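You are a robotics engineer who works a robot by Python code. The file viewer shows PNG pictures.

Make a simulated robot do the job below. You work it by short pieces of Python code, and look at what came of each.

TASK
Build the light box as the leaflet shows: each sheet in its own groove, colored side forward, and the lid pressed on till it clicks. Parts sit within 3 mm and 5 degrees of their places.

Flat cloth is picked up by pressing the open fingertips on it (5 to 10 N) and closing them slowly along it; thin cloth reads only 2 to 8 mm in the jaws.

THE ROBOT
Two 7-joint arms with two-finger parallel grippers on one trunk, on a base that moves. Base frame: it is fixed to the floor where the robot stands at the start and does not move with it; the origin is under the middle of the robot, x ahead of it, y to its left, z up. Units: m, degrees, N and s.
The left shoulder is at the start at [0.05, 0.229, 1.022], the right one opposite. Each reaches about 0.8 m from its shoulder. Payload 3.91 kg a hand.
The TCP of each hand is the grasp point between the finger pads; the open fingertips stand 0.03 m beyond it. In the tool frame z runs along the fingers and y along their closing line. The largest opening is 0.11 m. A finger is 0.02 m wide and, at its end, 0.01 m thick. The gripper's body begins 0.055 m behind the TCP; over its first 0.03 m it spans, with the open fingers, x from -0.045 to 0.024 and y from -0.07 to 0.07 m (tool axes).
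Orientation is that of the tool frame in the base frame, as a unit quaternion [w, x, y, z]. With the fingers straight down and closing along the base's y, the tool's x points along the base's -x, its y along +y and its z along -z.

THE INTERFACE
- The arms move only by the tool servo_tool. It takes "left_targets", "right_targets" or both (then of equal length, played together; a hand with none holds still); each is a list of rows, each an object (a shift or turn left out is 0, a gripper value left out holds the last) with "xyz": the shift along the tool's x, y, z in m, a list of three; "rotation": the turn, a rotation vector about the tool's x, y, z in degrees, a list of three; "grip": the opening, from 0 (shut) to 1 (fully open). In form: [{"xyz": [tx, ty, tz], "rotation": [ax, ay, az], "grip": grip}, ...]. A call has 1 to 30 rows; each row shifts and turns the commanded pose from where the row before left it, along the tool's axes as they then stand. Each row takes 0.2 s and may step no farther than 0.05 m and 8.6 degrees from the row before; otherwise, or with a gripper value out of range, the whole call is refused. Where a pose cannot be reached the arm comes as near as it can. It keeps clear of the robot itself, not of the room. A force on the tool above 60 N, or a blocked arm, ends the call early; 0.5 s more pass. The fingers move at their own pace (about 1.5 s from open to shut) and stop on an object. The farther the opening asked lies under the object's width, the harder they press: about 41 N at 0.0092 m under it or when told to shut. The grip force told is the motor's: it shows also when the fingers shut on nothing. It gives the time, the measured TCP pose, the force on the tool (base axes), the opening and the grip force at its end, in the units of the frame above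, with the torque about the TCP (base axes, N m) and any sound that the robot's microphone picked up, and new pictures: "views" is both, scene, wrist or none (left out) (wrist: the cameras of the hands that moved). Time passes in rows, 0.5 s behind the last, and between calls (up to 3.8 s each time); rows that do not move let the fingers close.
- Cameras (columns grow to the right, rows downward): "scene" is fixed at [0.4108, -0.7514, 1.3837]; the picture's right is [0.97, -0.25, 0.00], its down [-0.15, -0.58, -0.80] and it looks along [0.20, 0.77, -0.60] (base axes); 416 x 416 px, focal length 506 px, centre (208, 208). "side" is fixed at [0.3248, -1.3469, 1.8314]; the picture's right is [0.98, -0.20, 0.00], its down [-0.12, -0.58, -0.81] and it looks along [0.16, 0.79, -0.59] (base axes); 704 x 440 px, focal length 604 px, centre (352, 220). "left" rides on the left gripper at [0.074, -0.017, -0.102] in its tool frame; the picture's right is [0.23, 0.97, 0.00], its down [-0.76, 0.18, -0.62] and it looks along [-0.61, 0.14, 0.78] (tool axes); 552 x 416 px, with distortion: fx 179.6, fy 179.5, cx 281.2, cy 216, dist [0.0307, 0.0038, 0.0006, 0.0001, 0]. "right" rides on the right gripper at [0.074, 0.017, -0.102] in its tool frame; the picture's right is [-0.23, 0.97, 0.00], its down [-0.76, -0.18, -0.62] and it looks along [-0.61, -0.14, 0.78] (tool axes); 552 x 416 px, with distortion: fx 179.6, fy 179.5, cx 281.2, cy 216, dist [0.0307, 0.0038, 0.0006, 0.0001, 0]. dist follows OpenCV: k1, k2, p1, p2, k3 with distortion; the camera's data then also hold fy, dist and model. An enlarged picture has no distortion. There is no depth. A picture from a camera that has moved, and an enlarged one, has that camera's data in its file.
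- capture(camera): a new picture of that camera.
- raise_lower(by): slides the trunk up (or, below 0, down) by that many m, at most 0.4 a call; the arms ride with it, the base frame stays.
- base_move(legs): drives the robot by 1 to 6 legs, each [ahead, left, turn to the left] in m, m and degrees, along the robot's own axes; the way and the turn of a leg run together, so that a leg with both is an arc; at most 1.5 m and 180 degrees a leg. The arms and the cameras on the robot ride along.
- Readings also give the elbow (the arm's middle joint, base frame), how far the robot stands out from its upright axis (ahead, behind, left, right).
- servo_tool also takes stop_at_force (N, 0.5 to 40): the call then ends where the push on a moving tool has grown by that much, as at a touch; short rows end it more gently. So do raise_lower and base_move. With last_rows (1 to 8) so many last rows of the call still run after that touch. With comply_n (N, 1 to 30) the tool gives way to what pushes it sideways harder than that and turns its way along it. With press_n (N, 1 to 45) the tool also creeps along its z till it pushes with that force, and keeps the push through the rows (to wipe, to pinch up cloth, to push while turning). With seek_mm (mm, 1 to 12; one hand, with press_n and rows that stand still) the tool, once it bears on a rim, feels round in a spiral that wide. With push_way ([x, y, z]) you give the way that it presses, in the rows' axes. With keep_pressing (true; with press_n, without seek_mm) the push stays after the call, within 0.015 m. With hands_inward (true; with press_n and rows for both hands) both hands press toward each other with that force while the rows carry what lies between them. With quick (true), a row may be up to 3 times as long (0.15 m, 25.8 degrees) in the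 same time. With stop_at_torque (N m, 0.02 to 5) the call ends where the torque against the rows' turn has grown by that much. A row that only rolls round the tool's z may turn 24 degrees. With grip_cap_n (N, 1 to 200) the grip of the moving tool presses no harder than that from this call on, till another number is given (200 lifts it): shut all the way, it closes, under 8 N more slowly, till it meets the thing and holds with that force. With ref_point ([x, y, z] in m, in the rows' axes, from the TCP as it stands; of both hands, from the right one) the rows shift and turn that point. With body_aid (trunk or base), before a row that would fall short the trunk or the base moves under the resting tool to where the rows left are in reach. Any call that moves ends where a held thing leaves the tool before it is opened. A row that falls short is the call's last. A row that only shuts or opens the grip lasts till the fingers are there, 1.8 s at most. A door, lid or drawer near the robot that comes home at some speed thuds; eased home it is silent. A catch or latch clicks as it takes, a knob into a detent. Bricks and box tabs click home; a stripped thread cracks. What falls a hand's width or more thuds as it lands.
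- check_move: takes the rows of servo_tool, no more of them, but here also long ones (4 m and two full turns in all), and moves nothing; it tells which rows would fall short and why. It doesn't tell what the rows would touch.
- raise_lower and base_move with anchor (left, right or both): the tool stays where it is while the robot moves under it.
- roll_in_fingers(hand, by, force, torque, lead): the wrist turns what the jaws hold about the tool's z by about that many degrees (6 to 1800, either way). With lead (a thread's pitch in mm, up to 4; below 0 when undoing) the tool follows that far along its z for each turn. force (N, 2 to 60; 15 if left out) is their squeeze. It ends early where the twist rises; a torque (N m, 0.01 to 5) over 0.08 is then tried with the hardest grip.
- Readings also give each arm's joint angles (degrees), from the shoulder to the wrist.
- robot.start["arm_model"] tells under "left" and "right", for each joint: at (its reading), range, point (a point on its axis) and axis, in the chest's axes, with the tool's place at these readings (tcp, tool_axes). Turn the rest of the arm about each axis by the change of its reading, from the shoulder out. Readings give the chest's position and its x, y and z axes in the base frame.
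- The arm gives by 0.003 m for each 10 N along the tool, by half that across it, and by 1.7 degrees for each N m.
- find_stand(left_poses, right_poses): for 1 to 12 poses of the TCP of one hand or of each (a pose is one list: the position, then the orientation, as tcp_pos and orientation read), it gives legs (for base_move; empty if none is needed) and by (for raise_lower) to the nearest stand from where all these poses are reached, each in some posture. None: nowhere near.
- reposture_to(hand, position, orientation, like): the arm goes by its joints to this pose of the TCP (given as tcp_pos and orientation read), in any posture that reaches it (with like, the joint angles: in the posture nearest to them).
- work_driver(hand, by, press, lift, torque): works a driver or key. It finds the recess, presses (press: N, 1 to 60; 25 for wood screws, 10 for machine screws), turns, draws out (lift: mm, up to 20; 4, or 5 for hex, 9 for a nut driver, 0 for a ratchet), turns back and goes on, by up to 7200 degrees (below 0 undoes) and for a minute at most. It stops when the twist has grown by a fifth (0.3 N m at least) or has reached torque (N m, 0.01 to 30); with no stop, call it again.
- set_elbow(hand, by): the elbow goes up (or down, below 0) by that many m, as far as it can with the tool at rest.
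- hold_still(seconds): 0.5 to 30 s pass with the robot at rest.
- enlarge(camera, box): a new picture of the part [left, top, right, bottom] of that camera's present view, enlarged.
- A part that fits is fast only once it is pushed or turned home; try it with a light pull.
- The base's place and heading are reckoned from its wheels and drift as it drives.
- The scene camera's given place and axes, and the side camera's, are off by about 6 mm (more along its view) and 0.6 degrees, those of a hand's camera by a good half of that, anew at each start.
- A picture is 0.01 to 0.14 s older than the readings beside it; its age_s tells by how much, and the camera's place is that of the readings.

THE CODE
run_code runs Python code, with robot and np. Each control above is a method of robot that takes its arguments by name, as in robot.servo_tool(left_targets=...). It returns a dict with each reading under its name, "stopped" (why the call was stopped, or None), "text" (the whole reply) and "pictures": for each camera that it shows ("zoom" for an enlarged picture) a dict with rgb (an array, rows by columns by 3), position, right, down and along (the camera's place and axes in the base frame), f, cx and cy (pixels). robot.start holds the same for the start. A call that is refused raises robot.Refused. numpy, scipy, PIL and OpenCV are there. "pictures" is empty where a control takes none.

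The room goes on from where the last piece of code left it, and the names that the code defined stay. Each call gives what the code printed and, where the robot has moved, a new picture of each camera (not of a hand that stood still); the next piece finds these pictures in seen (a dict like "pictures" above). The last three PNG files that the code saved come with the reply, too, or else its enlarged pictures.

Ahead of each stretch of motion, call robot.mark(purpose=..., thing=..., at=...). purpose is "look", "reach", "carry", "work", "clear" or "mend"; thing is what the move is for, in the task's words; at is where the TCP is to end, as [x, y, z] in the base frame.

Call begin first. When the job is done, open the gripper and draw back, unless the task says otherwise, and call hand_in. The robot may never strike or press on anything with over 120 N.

Request:
begin()

```text
The code runs in /workdir/runs/start0.
time_s: 0.0
left_tcp_pos: [0.4663, 0.1191, 1.0239]
left_orientation: [0.0, -0.001, 1.0, 0.0]
left_wrist_force: [0.3, 0.9, 0.1]
left_ft_torque: [0.06, 0.03, 0.01]
left_gripper_width: 0.11
left_gripper_force: 0.0
left_joint angles: [110.6, 28.7, -84.3, 86.7, -72.2, 106.2, -118.4]
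left_elbow: [0.3141, 0.3585, 1.1243]
right_tcp_pos: [0.3811, -0.1666, 1.0805]
right_orientation: [0.0, 0.0, 1.0, 0.0]
right_wrist_force: [0.7, -0.5, -0.1]
right_ft_torque: [0.0, 0.0, 0.01]
right_gripper_width: 0.1102
right_gripper_force: 0.2
right_joint angles: [115.3, 39.7, -75.1, 101.0, -62.5, 115.2, -109.8]
right_elbow: [0.2753, -0.4122, 1.1332]
trunk travel left (down, up): [-0.242, 0.261]
robot x, y, heading: [-0.0003, -0.0017, 0.1]
stands out: [0.512, 0.295, 0.425, 0.48]
chest position: [-0.0007, -0.0002, 1.0219]
chest axes: [[1.0, 0.0, 0.0], [0.0, 1.0, 0.0], [0.0, 0.0, 1.0]]
at 0 s; pictures: scene, right, left, side
```

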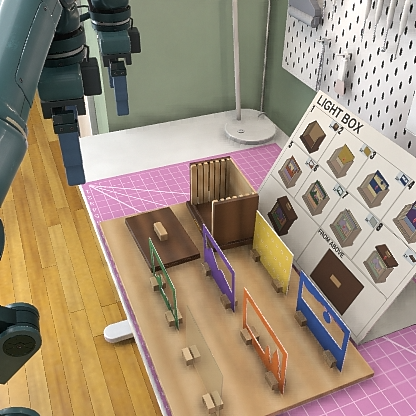

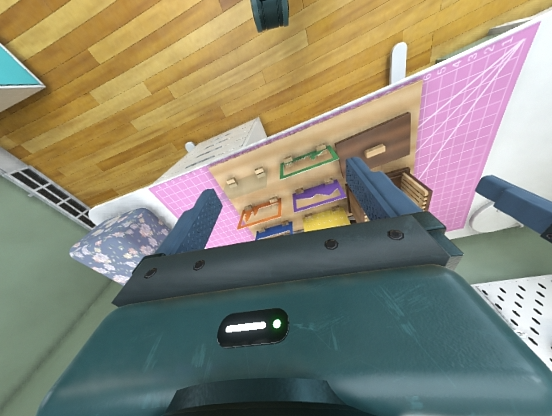

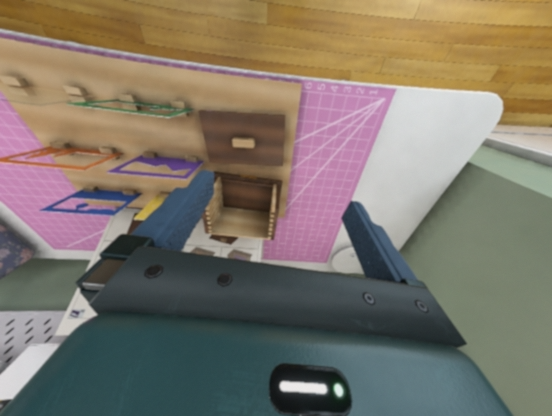

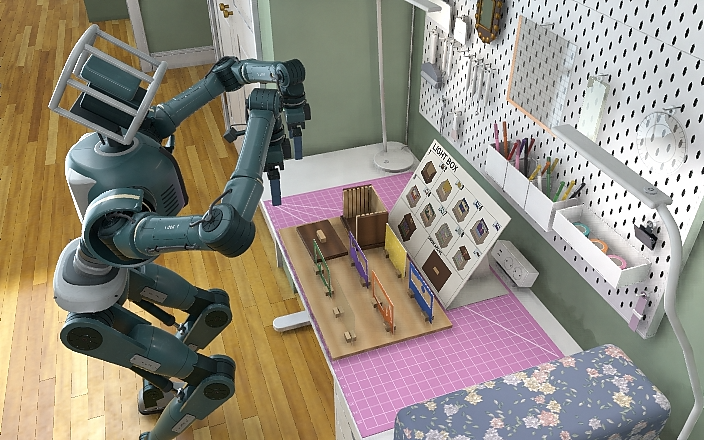

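```python
from PIL import Image
import cv2
def save(a,n): Image.fromarray(a).save(n)
def zoom(cam,box,n=None):
    r=robot.enlarge(camera=cam,box=box)
    p=r['pictures']['zoom']
    if n: save(p['rgb'],n)
    return p
print(robot.start.keys())
print({k:{kk:(vv if kk!='rgb' else vv.shape) for kk,vv in v.items()} for k,v in robot.start['pictures'].items()})
z1=zoom('scene',[256,85,416,245],'a.png')
z2=zoom('side',[385,135,525,315],'b.png')
z3=zoom('scene',[256,180,416,340],'c.png')
print({kk:(vv if kk!='rgb' else vv.shape) for kk,vv in z1.items()})
```

```text
dict_keys(['stopped', 'text', 'time_s', 'left_tcp_pos', 'left_orientation', 'left_wrist_force', 'left_ft_torque', 'left_gripper_width', 'left_gripper_force', 'left_joint angles', 'left_elbow', 'right_tcp_pos', 'right_orientation', 'right_wrist_force', 'right_ft_torque', 'right_gripper_width', 'right_gripper_force', 'right_joint angles', 'right_elbow', 'trunk travel left (down, up)', 'robot x, y, heading', 'stands out', 'chest position', 'chest axes', 'pictures', 'arm_model'])
{'scene': {'position': array([ 0.4108, -0.7514,  1.3837]), 'right': array([ 0.9685, -0.2489,  0.    ]), 'down': array([-0.1498, -0.5829, -0.7986]), 'along': array([ 0.1988,  0.7735, -0.6018]), 'f': 506.2, 'cx': 208.0, 'cy': 208.0, 'age_s': 0.079, 'rgb': (416, 416, 3)}, 'right': {'position': array([ 0.3076, -0.1495,  1.1826]), 'right': array([2.293e-01, 9.733e-01, 4.000e-04]), 'down': array([ 0.7615, -0.1796,  0.6228]), 'along': array([ 0.6062, -0.1425, -0.7824]), 'f': 179.6, 'cx': 281.2, 'cy': 216.0, 'fy': 179.5, 'dist': array([0.0307, 0.0038, 0.0006, 0.0001, 0.    ]), 'model': 'radial', 'age_s': 0.04, 'rgb': (416, 552, 3)}, 'left': {'position': array([0.3926, 0.1014, 1.1242]), 'right': array([-2.276e-01,  9.737e-01, -4.000e-04]), 'down': array([0.7612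, 0.1782, 0.6235]), 'along': array([ 0.6072,  0.1417, -0.7818]), 'f': 179.6, 'cx': 281.2, 'cy': 216.0, 'fy': 179.5, 'dist': array([0.0307, 0.0038, 0.0006, 0.0001, 0.    ]), 'model': 'radial', 'age_s': 0.049, 'rgb': (416, 552, 3)}, 'side': {'position': array([ 0.3248, -1.3469,  1.8314]), 'right': array([ 0.9799, -0.1997,  0.    ]), 'down': array([-0.1183, -0.5804, -0.8057]), 'along': array([ 0.1609,  0.7894, -0.5924]), 'f': 604.4, 'cx': 352.0, 'cy': 220.0, 'age_s': 0.057, 'rgb': (440, 704, 3)}}
{'position': array([ 0.4108, -0.7514,  1.3837]), 'right': array([ 0.9685, -0.2489,  0.    ]), 'down': array([-0.1498, -0.5829, -0.7986]), 'along': array([ 0.1988,  0.7735, -0.6018]), 'f': 1316.1, 'cx': -124.8, 'cy': 319.8, 'age_s': 0.079, 'rgb': (416, 416, 3)}
at 0 s; pictures: a.png, b.png, c.png
```

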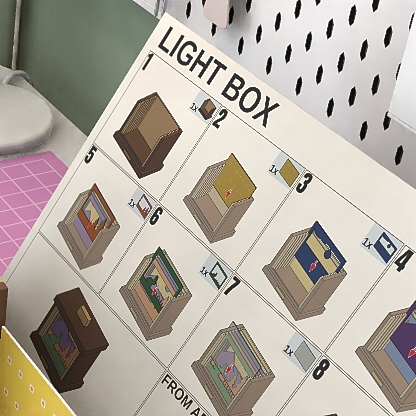

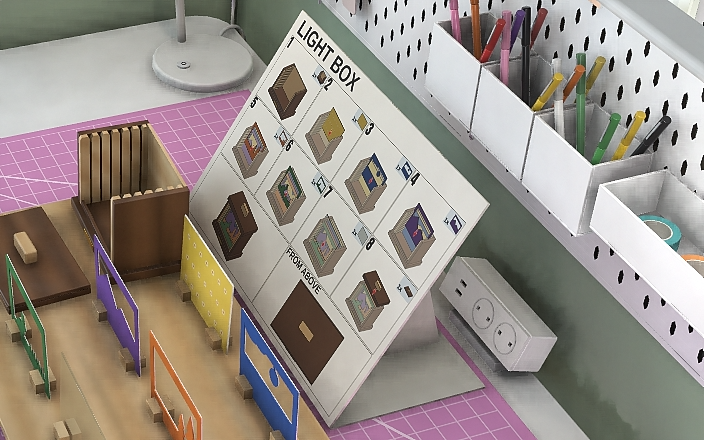

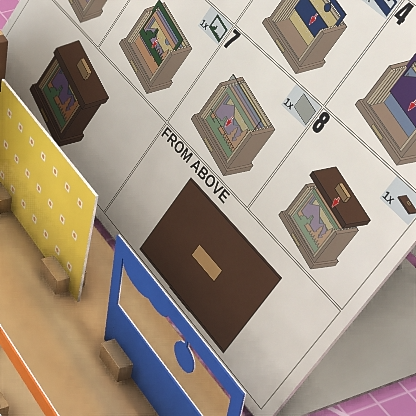

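```python
def zc(cam,c,s):
    return zoom(cam,[c[0]-s/2,c[1]-s/2,c[0]+s/2,c[1]+s/2])['rgb']
def up(a,k=2): return cv2.resize(a,None,fx=k,fy=k,interpolation=cv2.INTER_CUBIC)
cs=[(315,138),(344,158),(377,186),(291,172),(318,199),(348,226),(283,215),(381,260),(338,277)]
ims=[zc('scene',c,64) for c in cs]
save(np.vstack([np.hstack(ims[0:3]),np.hstack(ims[3:6]),np.hstack(ims[6:9])]),'a.png')
a=zoom('side',[430,190,510,250])['rgb']; save(up(a),'b.png')
a=zoom('scene',[178,148,278,248])['rgb']; save(up(a,2.5),'c.png')
```

```text
at 0 s; pictures: a.png, b.png, c.png
```

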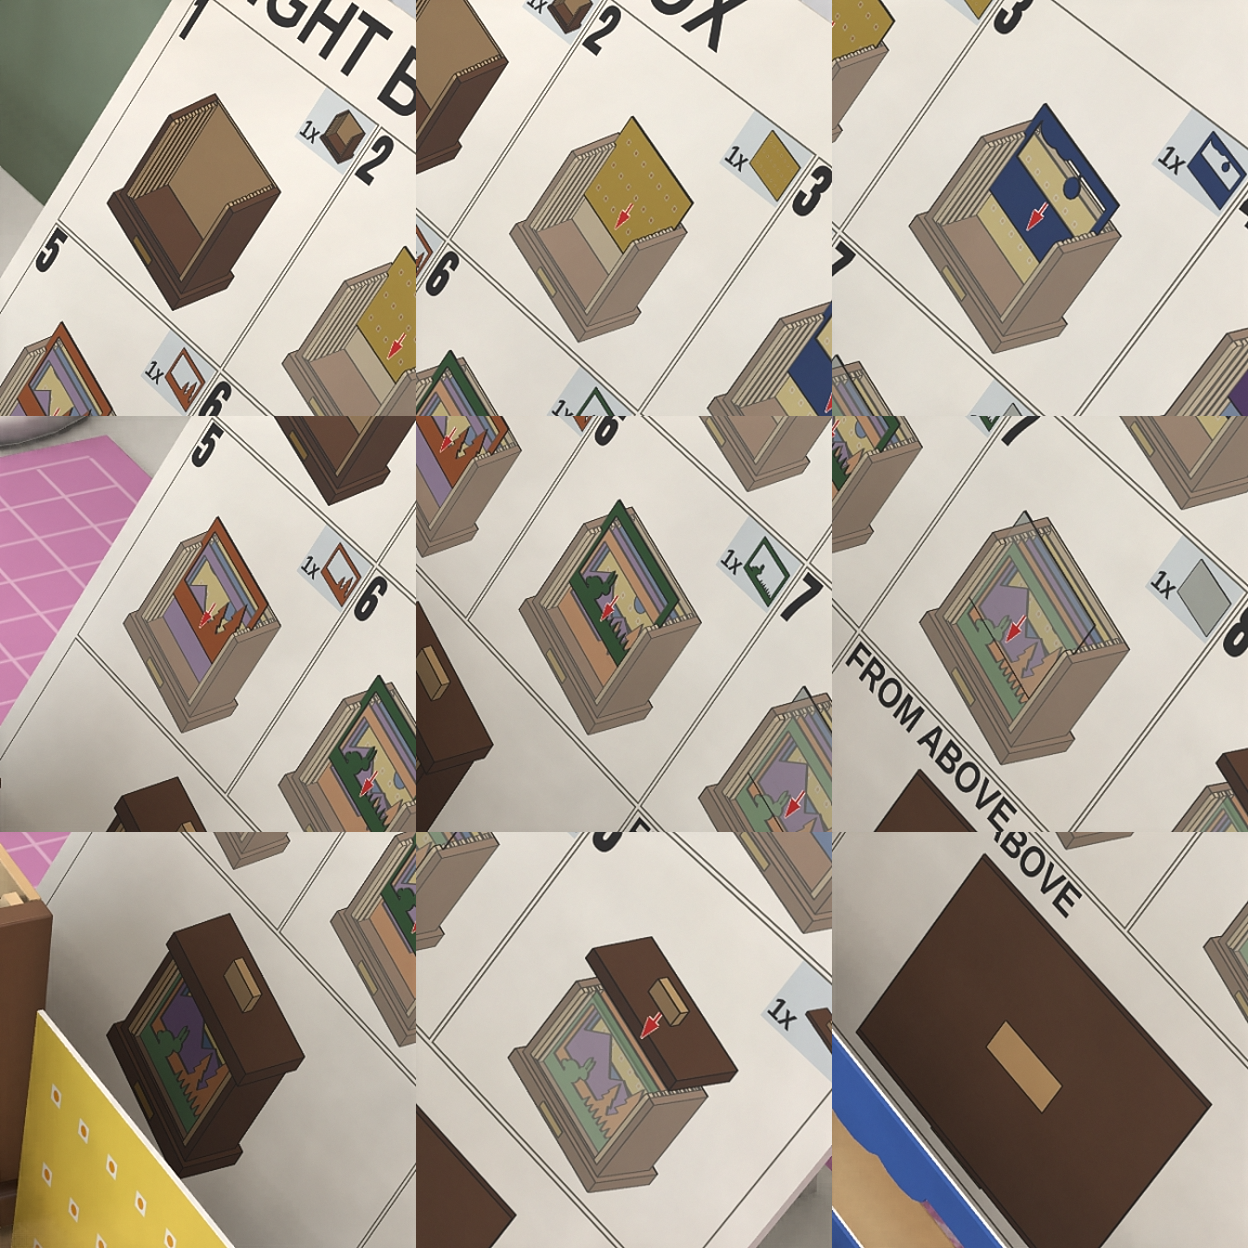

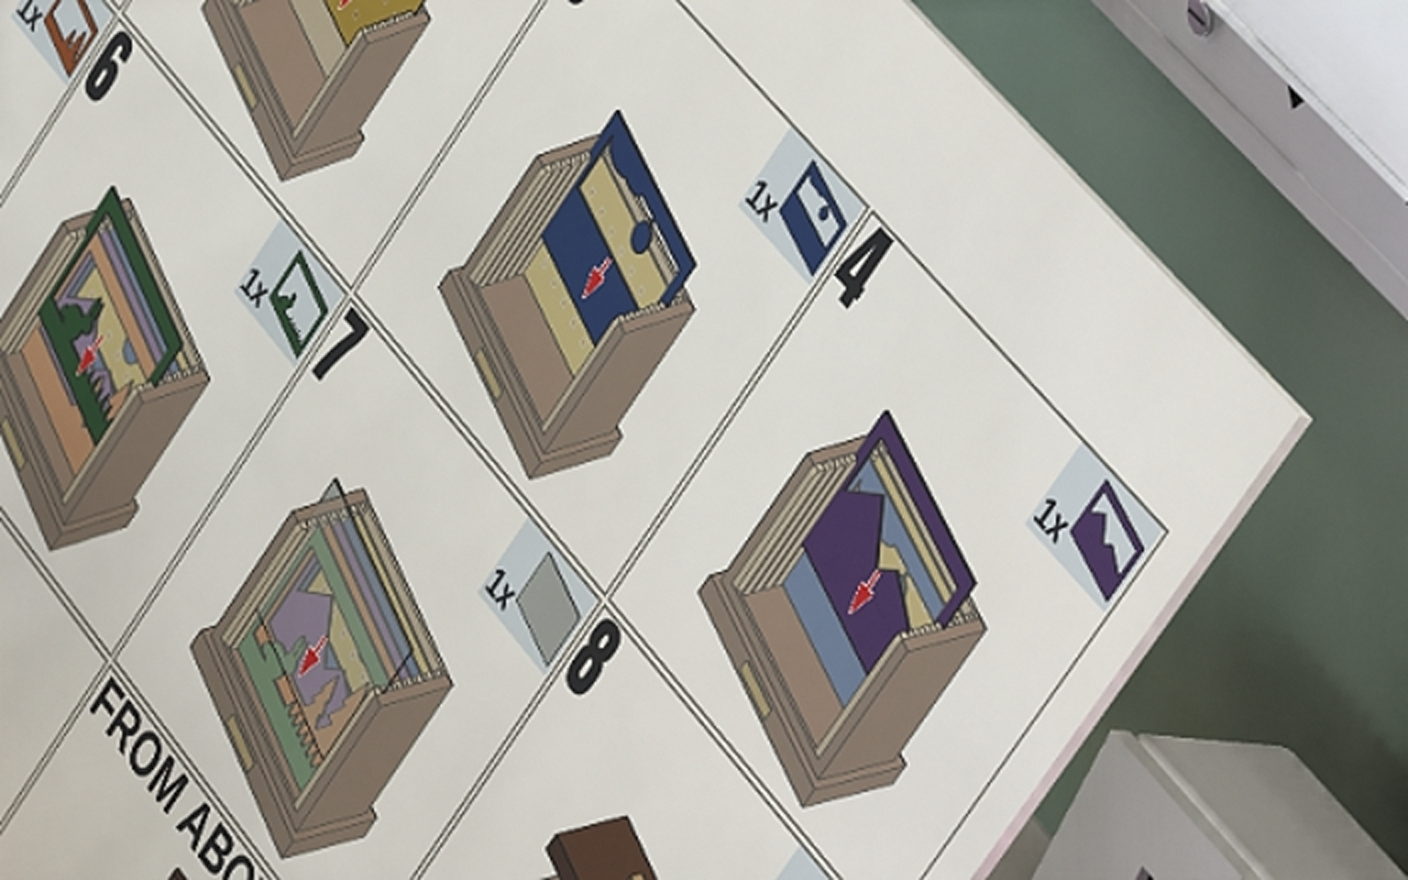

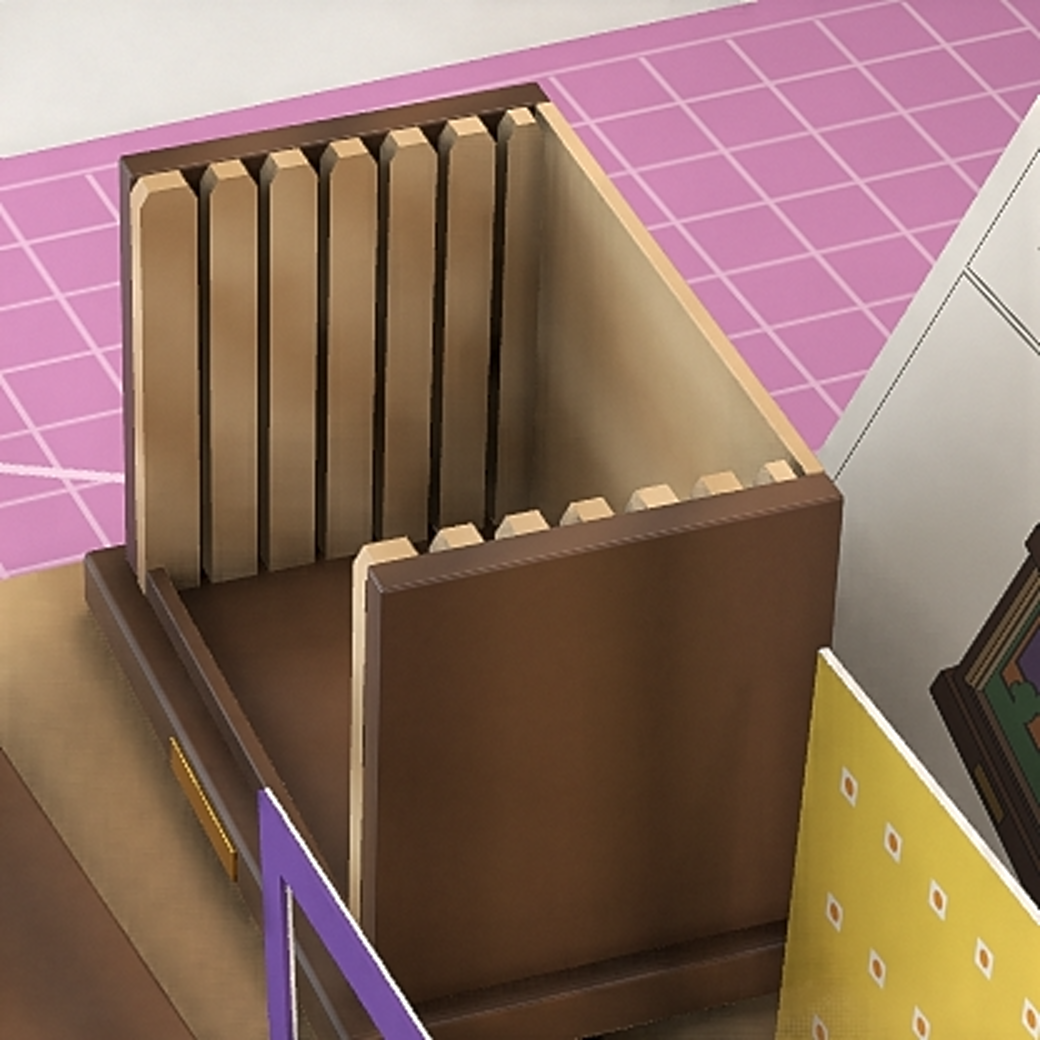

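```python
def mosaic(cam,box,k=6):
    # stitched enlargement at k x
    W,H={'scene':(416,416),'side':(704,440),'left':(552,416),'right':(552,416)}[cam]
    l,t,r,b=box
    tw,th=W/k,H/k
    nx=int(np.ceil((r-l)/tw-1e-6)); ny=int(np.ceil((b-t)/th-1e-6))
    rows=[];first=None
    for j in range(ny):
        row=[]
        for i in range(nx):
            p=zoom(cam,[l+i*tw,t+j*th,l+(i+1)*tw,t+(j+1)*th])
            if first is None: first=dict(p)
            row.append(p['rgb'])
            print(i,j,p['f'],p['cx']+i*W,p['cy']+j*H,p['rgb'].shape)
        rows.append(np.hstack(row))
    first['rgb']=np.vstack(rows)
    return first
S=mosaic('scene',[120,150,376,406],6.5)
save(S['rgb'],'a.png')
D=mosaic('side',[280,180,456,345],8)
save(D['rgb'],'b.png')
```

```text
0 0 3290.3 572.0 377.0 (416, 416, 3)
1 0 3290.3 572.0 377.0 (416, 416, 3)
2 0 3290.3 572.0 377.0 (416, 416, 3)
3 0 3290.3 572.0 377.0 (416, 416, 3)
0 1 3290.3 572.0 377.0 (416, 416, 3)
1 1 3290.3 572.0 377.0 (416, 416, 3)
2 1 3290.3 572.0 377.0 (416, 416, 3)
3 1 3290.3 572.0 377.0 (416, 416, 3)
0 2 3290.3 572.0 377.0 (416, 416, 3)
1 2 3290.3 572.0 377.0 (416, 416, 3)
2 2 3290.3 572.0 377.0 (416, 416, 3)
3 2 3290.3 572.0 377.0 (416, 416, 3)
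0 3 3290.3 572.0 377.0 (416, 416, 3)
1 3 3290.3 572.0 377.0 (416, 416, 3)
2 3 3290.3 572.0 377.0 (416, 416, 3)
3 3 3290.3 572.0 377.0 (416, 416, 3)
0 0 4835.6 576.0 320.0 (440, 704, 3)
1 0 4835.6 576.0 320.0 (440, 704, 3)
0 1 4835.6 576.0 320.0 (440, 704, 3)
1 1 4835.6 576.0 320.0 (440, 704, 3)
0 2 4835.6 576.0 320.0 (440, 704, 3)
1 2 4835.6 576.0 320.0 (440, 704, 3)
at 0 s; pictures: a.png, b.png
```

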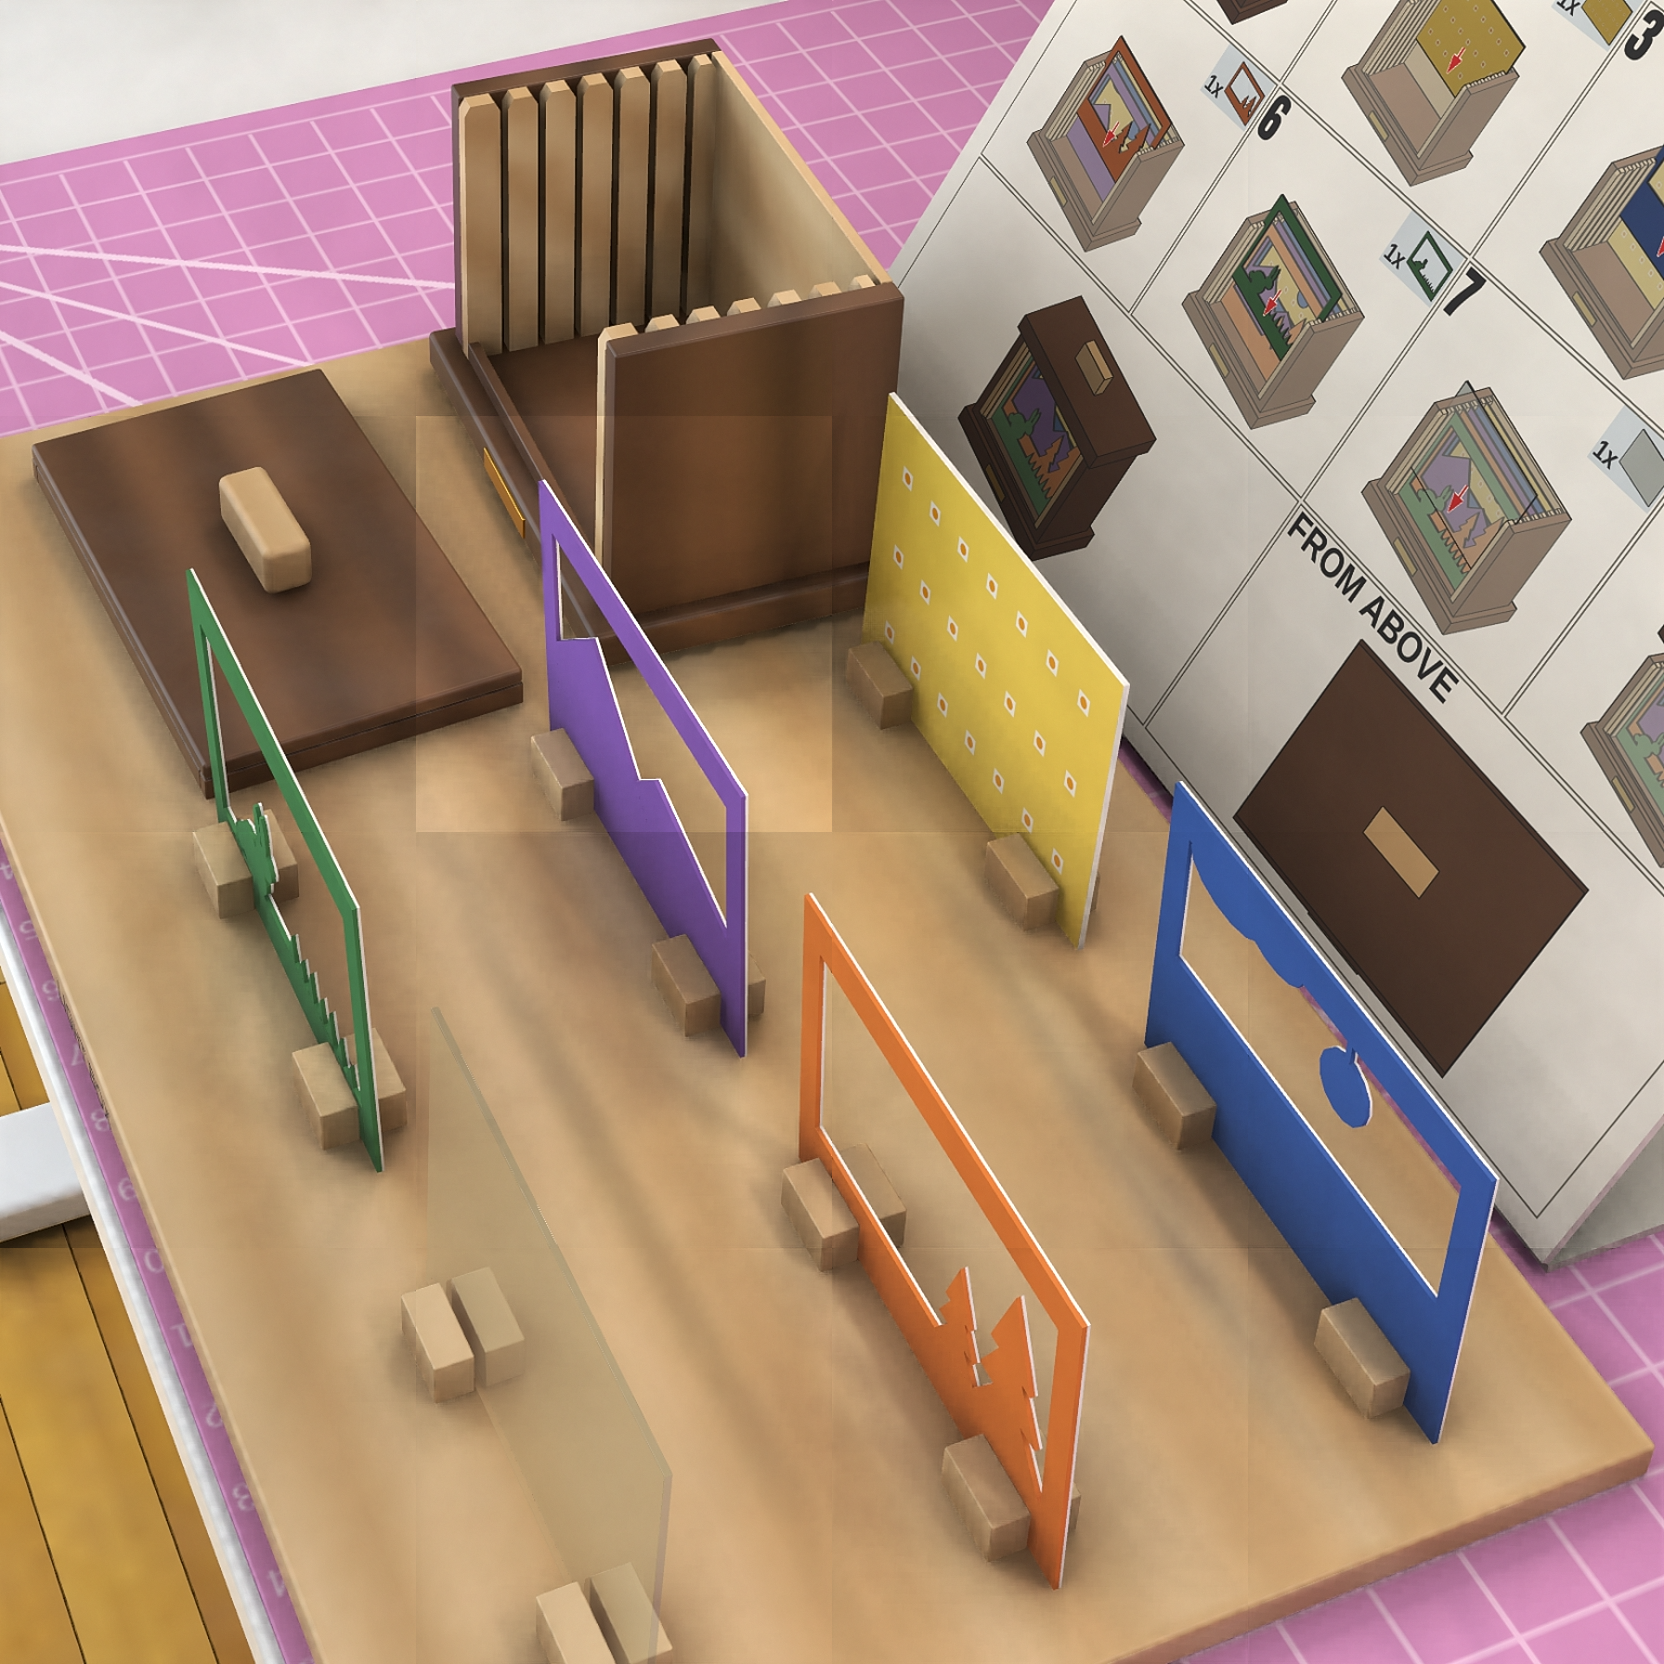

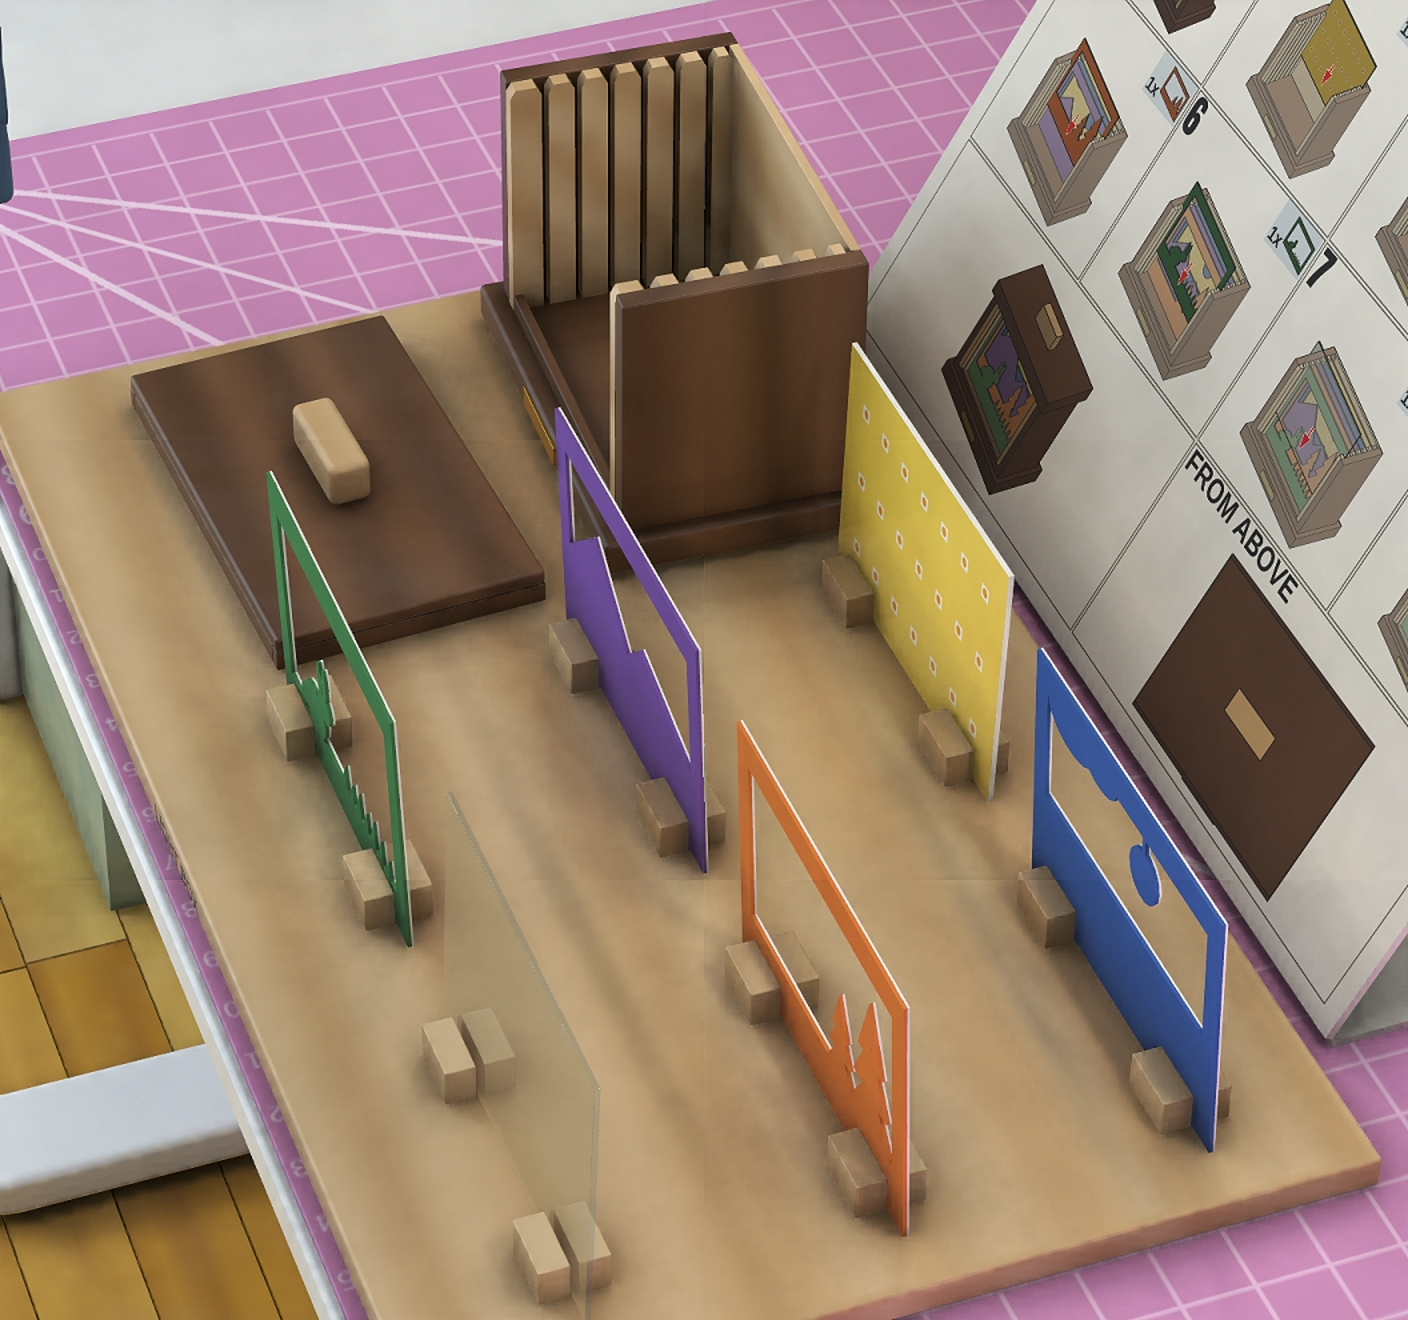

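```python
def mosaic(cam,box,k=6,verbose=False):
    W,H={'scene':(416,416),'side':(704,440),'left':(552,416),'right':(552,416)}[cam]
    l,t,r,b=box
    tw,th=W/k,H/k
    nx=int(np.ceil((r-l)/tw-1e-6)); ny=int(np.ceil((b-t)/th-1e-6))
    rows=[];first=None
    for j in range(ny):
        row=[]
        for i in range(nx):
            p=zoom(cam,[l+i*tw,t+j*th,l+(i+1)*tw,t+(j+1)*th])
            if first is None: first=dict(p)
            row.append(p['rgb'])
            if verbose: print(i,j,p['f'],p['cx']+i*W,p['cy']+j*H,p['rgb'].shape,p['along'],p.get('fy'))
        rows.append(np.hstack(row))
    first['rgb']=np.vstack(rows)
    return first
L0=mosaic('left',[0,60,360,260],6,True)
save(L0['rgb'],'a.png')
R0=mosaic('right',[200,100,470,235],6,True)
save(R0['rgb'],'b.png')
```

```text
0 0 1110.7 1627.2 911.6 (417, 552, 3) [ 0.6072  0.1417 -0.7818] None
1 0 1102.9 1674.0 928.6 (417, 552, 3) [ 0.6072  0.1417 -0.7818] None
2 0 1094.1 1687.0 933.7 (417, 552, 3) [ 0.6072  0.1417 -0.7818] None
3 0 1092.1 1687.4 933.0 (417, 552, 3) [ 0.6072  0.1417 -0.7818] None
0 1 1117.2 1649.8 934.0 (417, 552, 3) [ 0.6072  0.1417 -0.7818] None
1 1 1091.4 1674.0 935.1 (417, 552, 3) [ 0.6072  0.1417 -0.7818] None
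2 1 1085.1 1686.6 936.9 (417, 552, 3) [ 0.6072  0.1417 -0.7818] None
3 1 1085.1 1687.3 936.9 (417, 552, 3) [ 0.6072  0.1417 -0.7818] None
0 2 1122.6 1658.5 936.8 (417, 552, 3) [ 0.6072  0.1417 -0.7818] None
1 2 1092.7 1676.1 936.4 (417, 552, 3) [ 0.6072  0.1417 -0.7818] None
2 2 1082.6 1685.8 936.4 (417, 552, 3) [ 0.6072  0.1417 -0.7818] None
3 2 1082.6 1687.8 936.4 (417, 552, 3) [ 0.6072  0.1417 -0.7818] None
0 0 1084.6 486.6 695.0 (417, 552, 3) [ 0.6062 -0.1425 -0.7824] None
1 0 1090.3 487.2 697.0 (417, 552, 3) [ 0.6062 -0.1425 -0.7824] None
2 0 1093.9 503.6 691.3 (417, 552, 3) [ 0.6062 -0.1425 -0.7824] None
0 1 1081.4 486.4 696.6 (417, 552, 3) [ 0.6062 -0.1425 -0.7824] None
1 1 1081.4 489.0 696.6 (417, 552, 3) [ 0.6062 -0.1425 -0.7824] None
2 1 1091.4 501.29999999999995 696.8 (417, 552, 3) [ 0.6062 -0.1425 -0.7824] None
at 0 s; pictures: b.png
```

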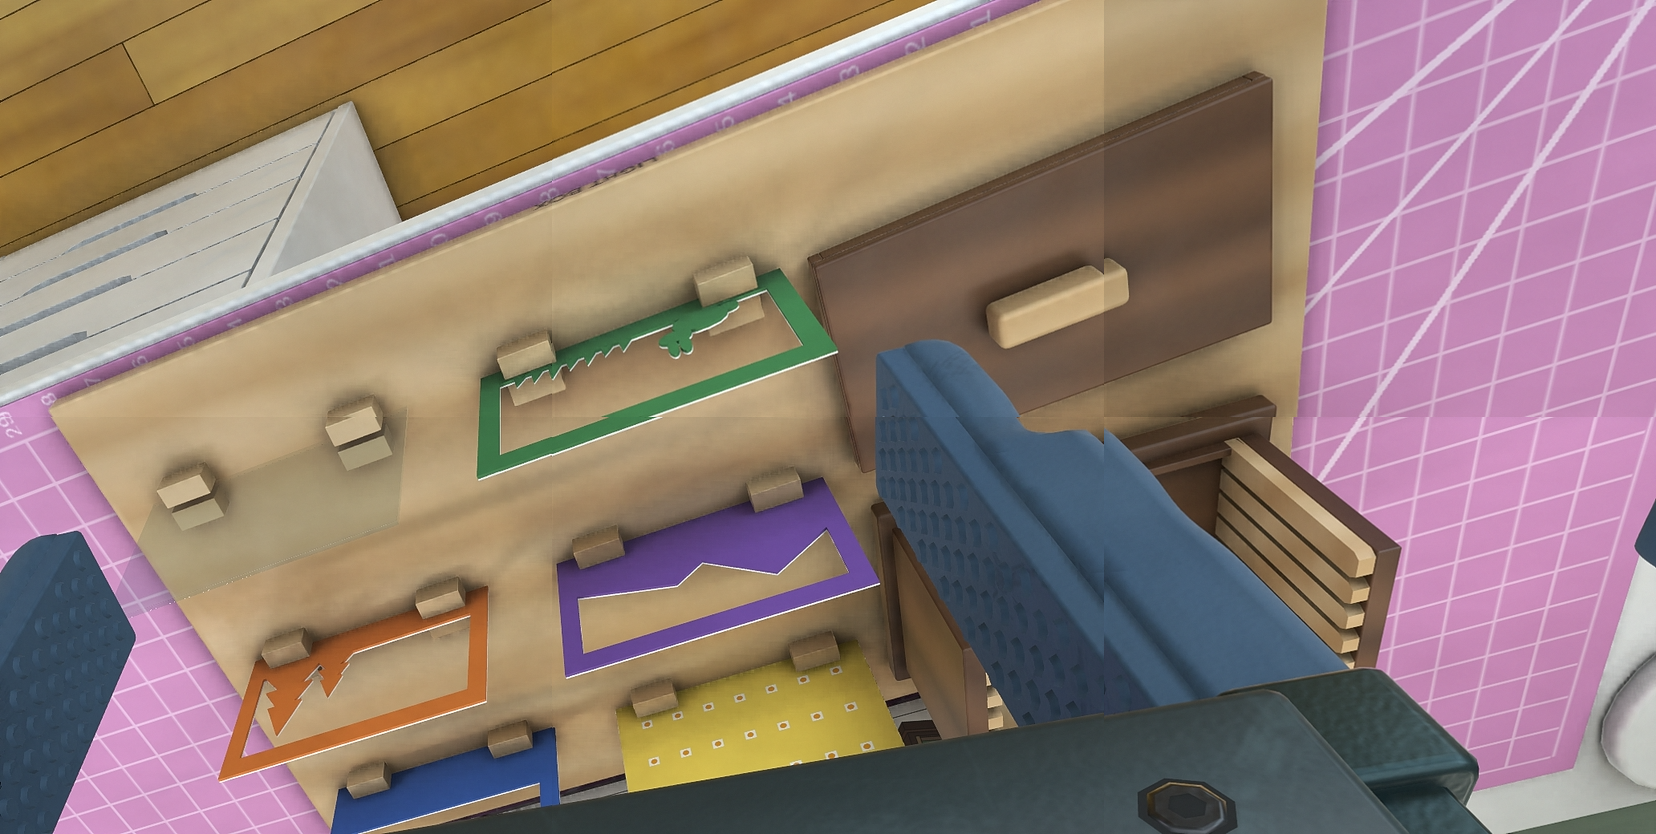

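```python
SZ={'scene':(416,416),'side':(704,440),'left':(552,416),'right':(552,416)}
def hmosaic(cam,box,k=6,f=None):
    W,H=SZ[cam]
    l,t,r,b=box
    tw,th=W/k,H/k
    nx=max(1,int(np.ceil((r-l-tw)/(tw*0.85)))+1); ny=max(1,int(np.ceil((b-t-th)/(th*0.85)))+1)
    xs=np.linspace(l,max(l,r-tw),nx); ys=np.linspace(t,max(t,b-th),ny)
    tiles=[zoom(cam,[float(x),float(y),float(x+tw),float(y+th)]) for y in ys for x in xs]
    f=f or 180*k
    x0=min(-p['cx']/p['f'] for p in tiles); x1=max((p['rgb'].shape[1]-p['cx'])/p['f'] for p in tiles)
    y0=min(-p['cy']/p['f'] for p in tiles); y1=max((p['rgb'].shape[0]-p['cy'])/p['f'] for p in tiles)
    cx,cy=round(-x0*f),round(-y0*f); w,h=int((x1-x0)*f),int((y1-y0)*f)
    acc=np.zeros((h,w,3),np.float32); ws=np.zeros((h,w),np.float32)
    for p in tiles:
        s=f/p['f']; hh,ww=p['rgb'].shape[:2]
        # continuous coords: pixel centre = index+0.5
        M=np.array([[s,0,cx-0.5+s*(0.5-p['cx'])],[0,s,cy-0.5+s*(0.5-p['cy'])]])
        wx=np.minimum(np.arange(ww)+1,ww-np.arange(ww)); wy=np.minimum(np.arange(hh)+1,hh-np.arange(hh))
        wt=np.minimum(wx[None,:],wy[:,None]).astype(np.float32)**2
        wt2=cv2.warpAffine(wt,M,(w,h))
        acc+=cv2.warpAffine(p['rgb'].astype(np.float32),M,(w,h),flags=cv2.INTER_CUBIC,borderMode=cv2.BORDER_REPLICATE)*wt2[...,None]; ws+=wt2
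    out=dict(tiles[0]); out.update(rgb=np.clip(acc/np.maximum(ws,1e-6)[...,None],0,255).astype(np.uint8),f=f,cx=cx,cy=cy)
    return out
L0=hmosaic('left',[0,65,300,250],5)
save(L0['rgb'],'a.png')
R0=hmosaic('right',[205,100,445,238],6)
save(R0['rgb'],'b.png')
for p in (L0,R0): print({k:(v if k!='rgb' else v.shape) for k,v in p.items()})
print(robot.start['arm_model'])
```

```text
{'position': array([0.3926, 0.1014, 1.1242]), 'right': array([-2.276e-01,  9.737e-01, -4.000e-04]), 'down': array([0.7612, 0.1782, 0.6235]), 'along': array([ 0.6072,  0.1417, -0.7818]), 'f': 900, 'cx': 1335, 'cy': 746, 'age_s': 0.049, 'rgb': (915, 1429, 3)}
{'position': array([ 0.3076, -0.1495,  1.1826]), 'right': array([2.293e-01, 9.733e-01, 4.000e-04]), 'down': array([ 0.7615, -0.1796,  0.6228]), 'along': array([ 0.6062, -0.1425, -0.7824]), 'f': 1080, 'cx': 456, 'cy': 692, 'age_s': 0.04, 'rgb': (824, 1423, 3)}
{'left': {'at': [110.64, 28.71, -84.25, 86.73, -72.19, 106.2, -118.45], 'range': [[-66.0, 170.0], [-23.0, 147.0], [-147.0, 147.0], [2.0, 144.0], [-164.0, 164.0], [-115.0, 115.0], [-172.0, 172.0]], 'point': [[0.05, 0.1646, 0.0], [0.05, 0.229, 0.0], [0.1263, 0.2737, 0.0288], [0.3127, 0.3605, 0.1011], [0.3726, 0.2901, 0.1338], [0.466, 0.1179, 0.1908], [0.466, 0.1179, 0.1358]], 'axis': [[0.0, -1.0, 0.0], [-0.3525, 0.0, 0.9358], [-0.8207, -0.4804, -0.3091], [0.3958, -0.0879, -0.9141], [-0.4581, 0.8438, -0.2794], [0.8788, 0.4771, 0.0], [-0.0002, 0.0004, 1.0]], 'slides': [False, False, False, False, False, False, False], 'tcp': [0.4661, 0.1179, 0.0008], 'tool_axes': [[-1.0, -0.0009, -0.0002], [-0.0009, 1.0, -0.0004], [0.0002, -0.0004, -1.0]]}, 'right': {'at': [115.32, 39.74, -75.05, 101.05, -62.47, 115.16, -109.78], 'range': [[-66.0, 170.0], [-23.0, 147.0], [-147.0, 147.0], [2.0, 144.0], [-164.0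, 164.0], [-115.0, 115.0], [-172.0, 172.0]], 'point': [[0.05, -0.1646, 0.0], [0.05, -0.229, 0.0], [0.1146, -0.2885, 0.0306], [0.2744, -0.4123, 0.1119], [0.3192, -0.3403, 0.1611], [0.3817, -0.1665, 0.2478], [0.3817, -0.1665, 0.1928]], 'axis': [[0.0, -1.0, 0.0], [0.4278, 0.0, -0.9039], [0.695, -0.6393, 0.3289], [-0.5623, -0.1984, 0.8028], [0.3065, 0.8516, 0.4252], [-0.9409, 0.3386, 0.0002], [-0.0002, 0.0001, -1.0]], 'slides': [False, False, False, False, False, False, False], 'tcp': [0.3817, -0.1665, 0.0578], 'tool_axes': [[-1.0, 0.0001, 0.0002], [0.0001, 1.0, 0.0001], [-0.0002, 0.0001, -1.0]]}}
at 0 s; pictures: a.png, b.png
```

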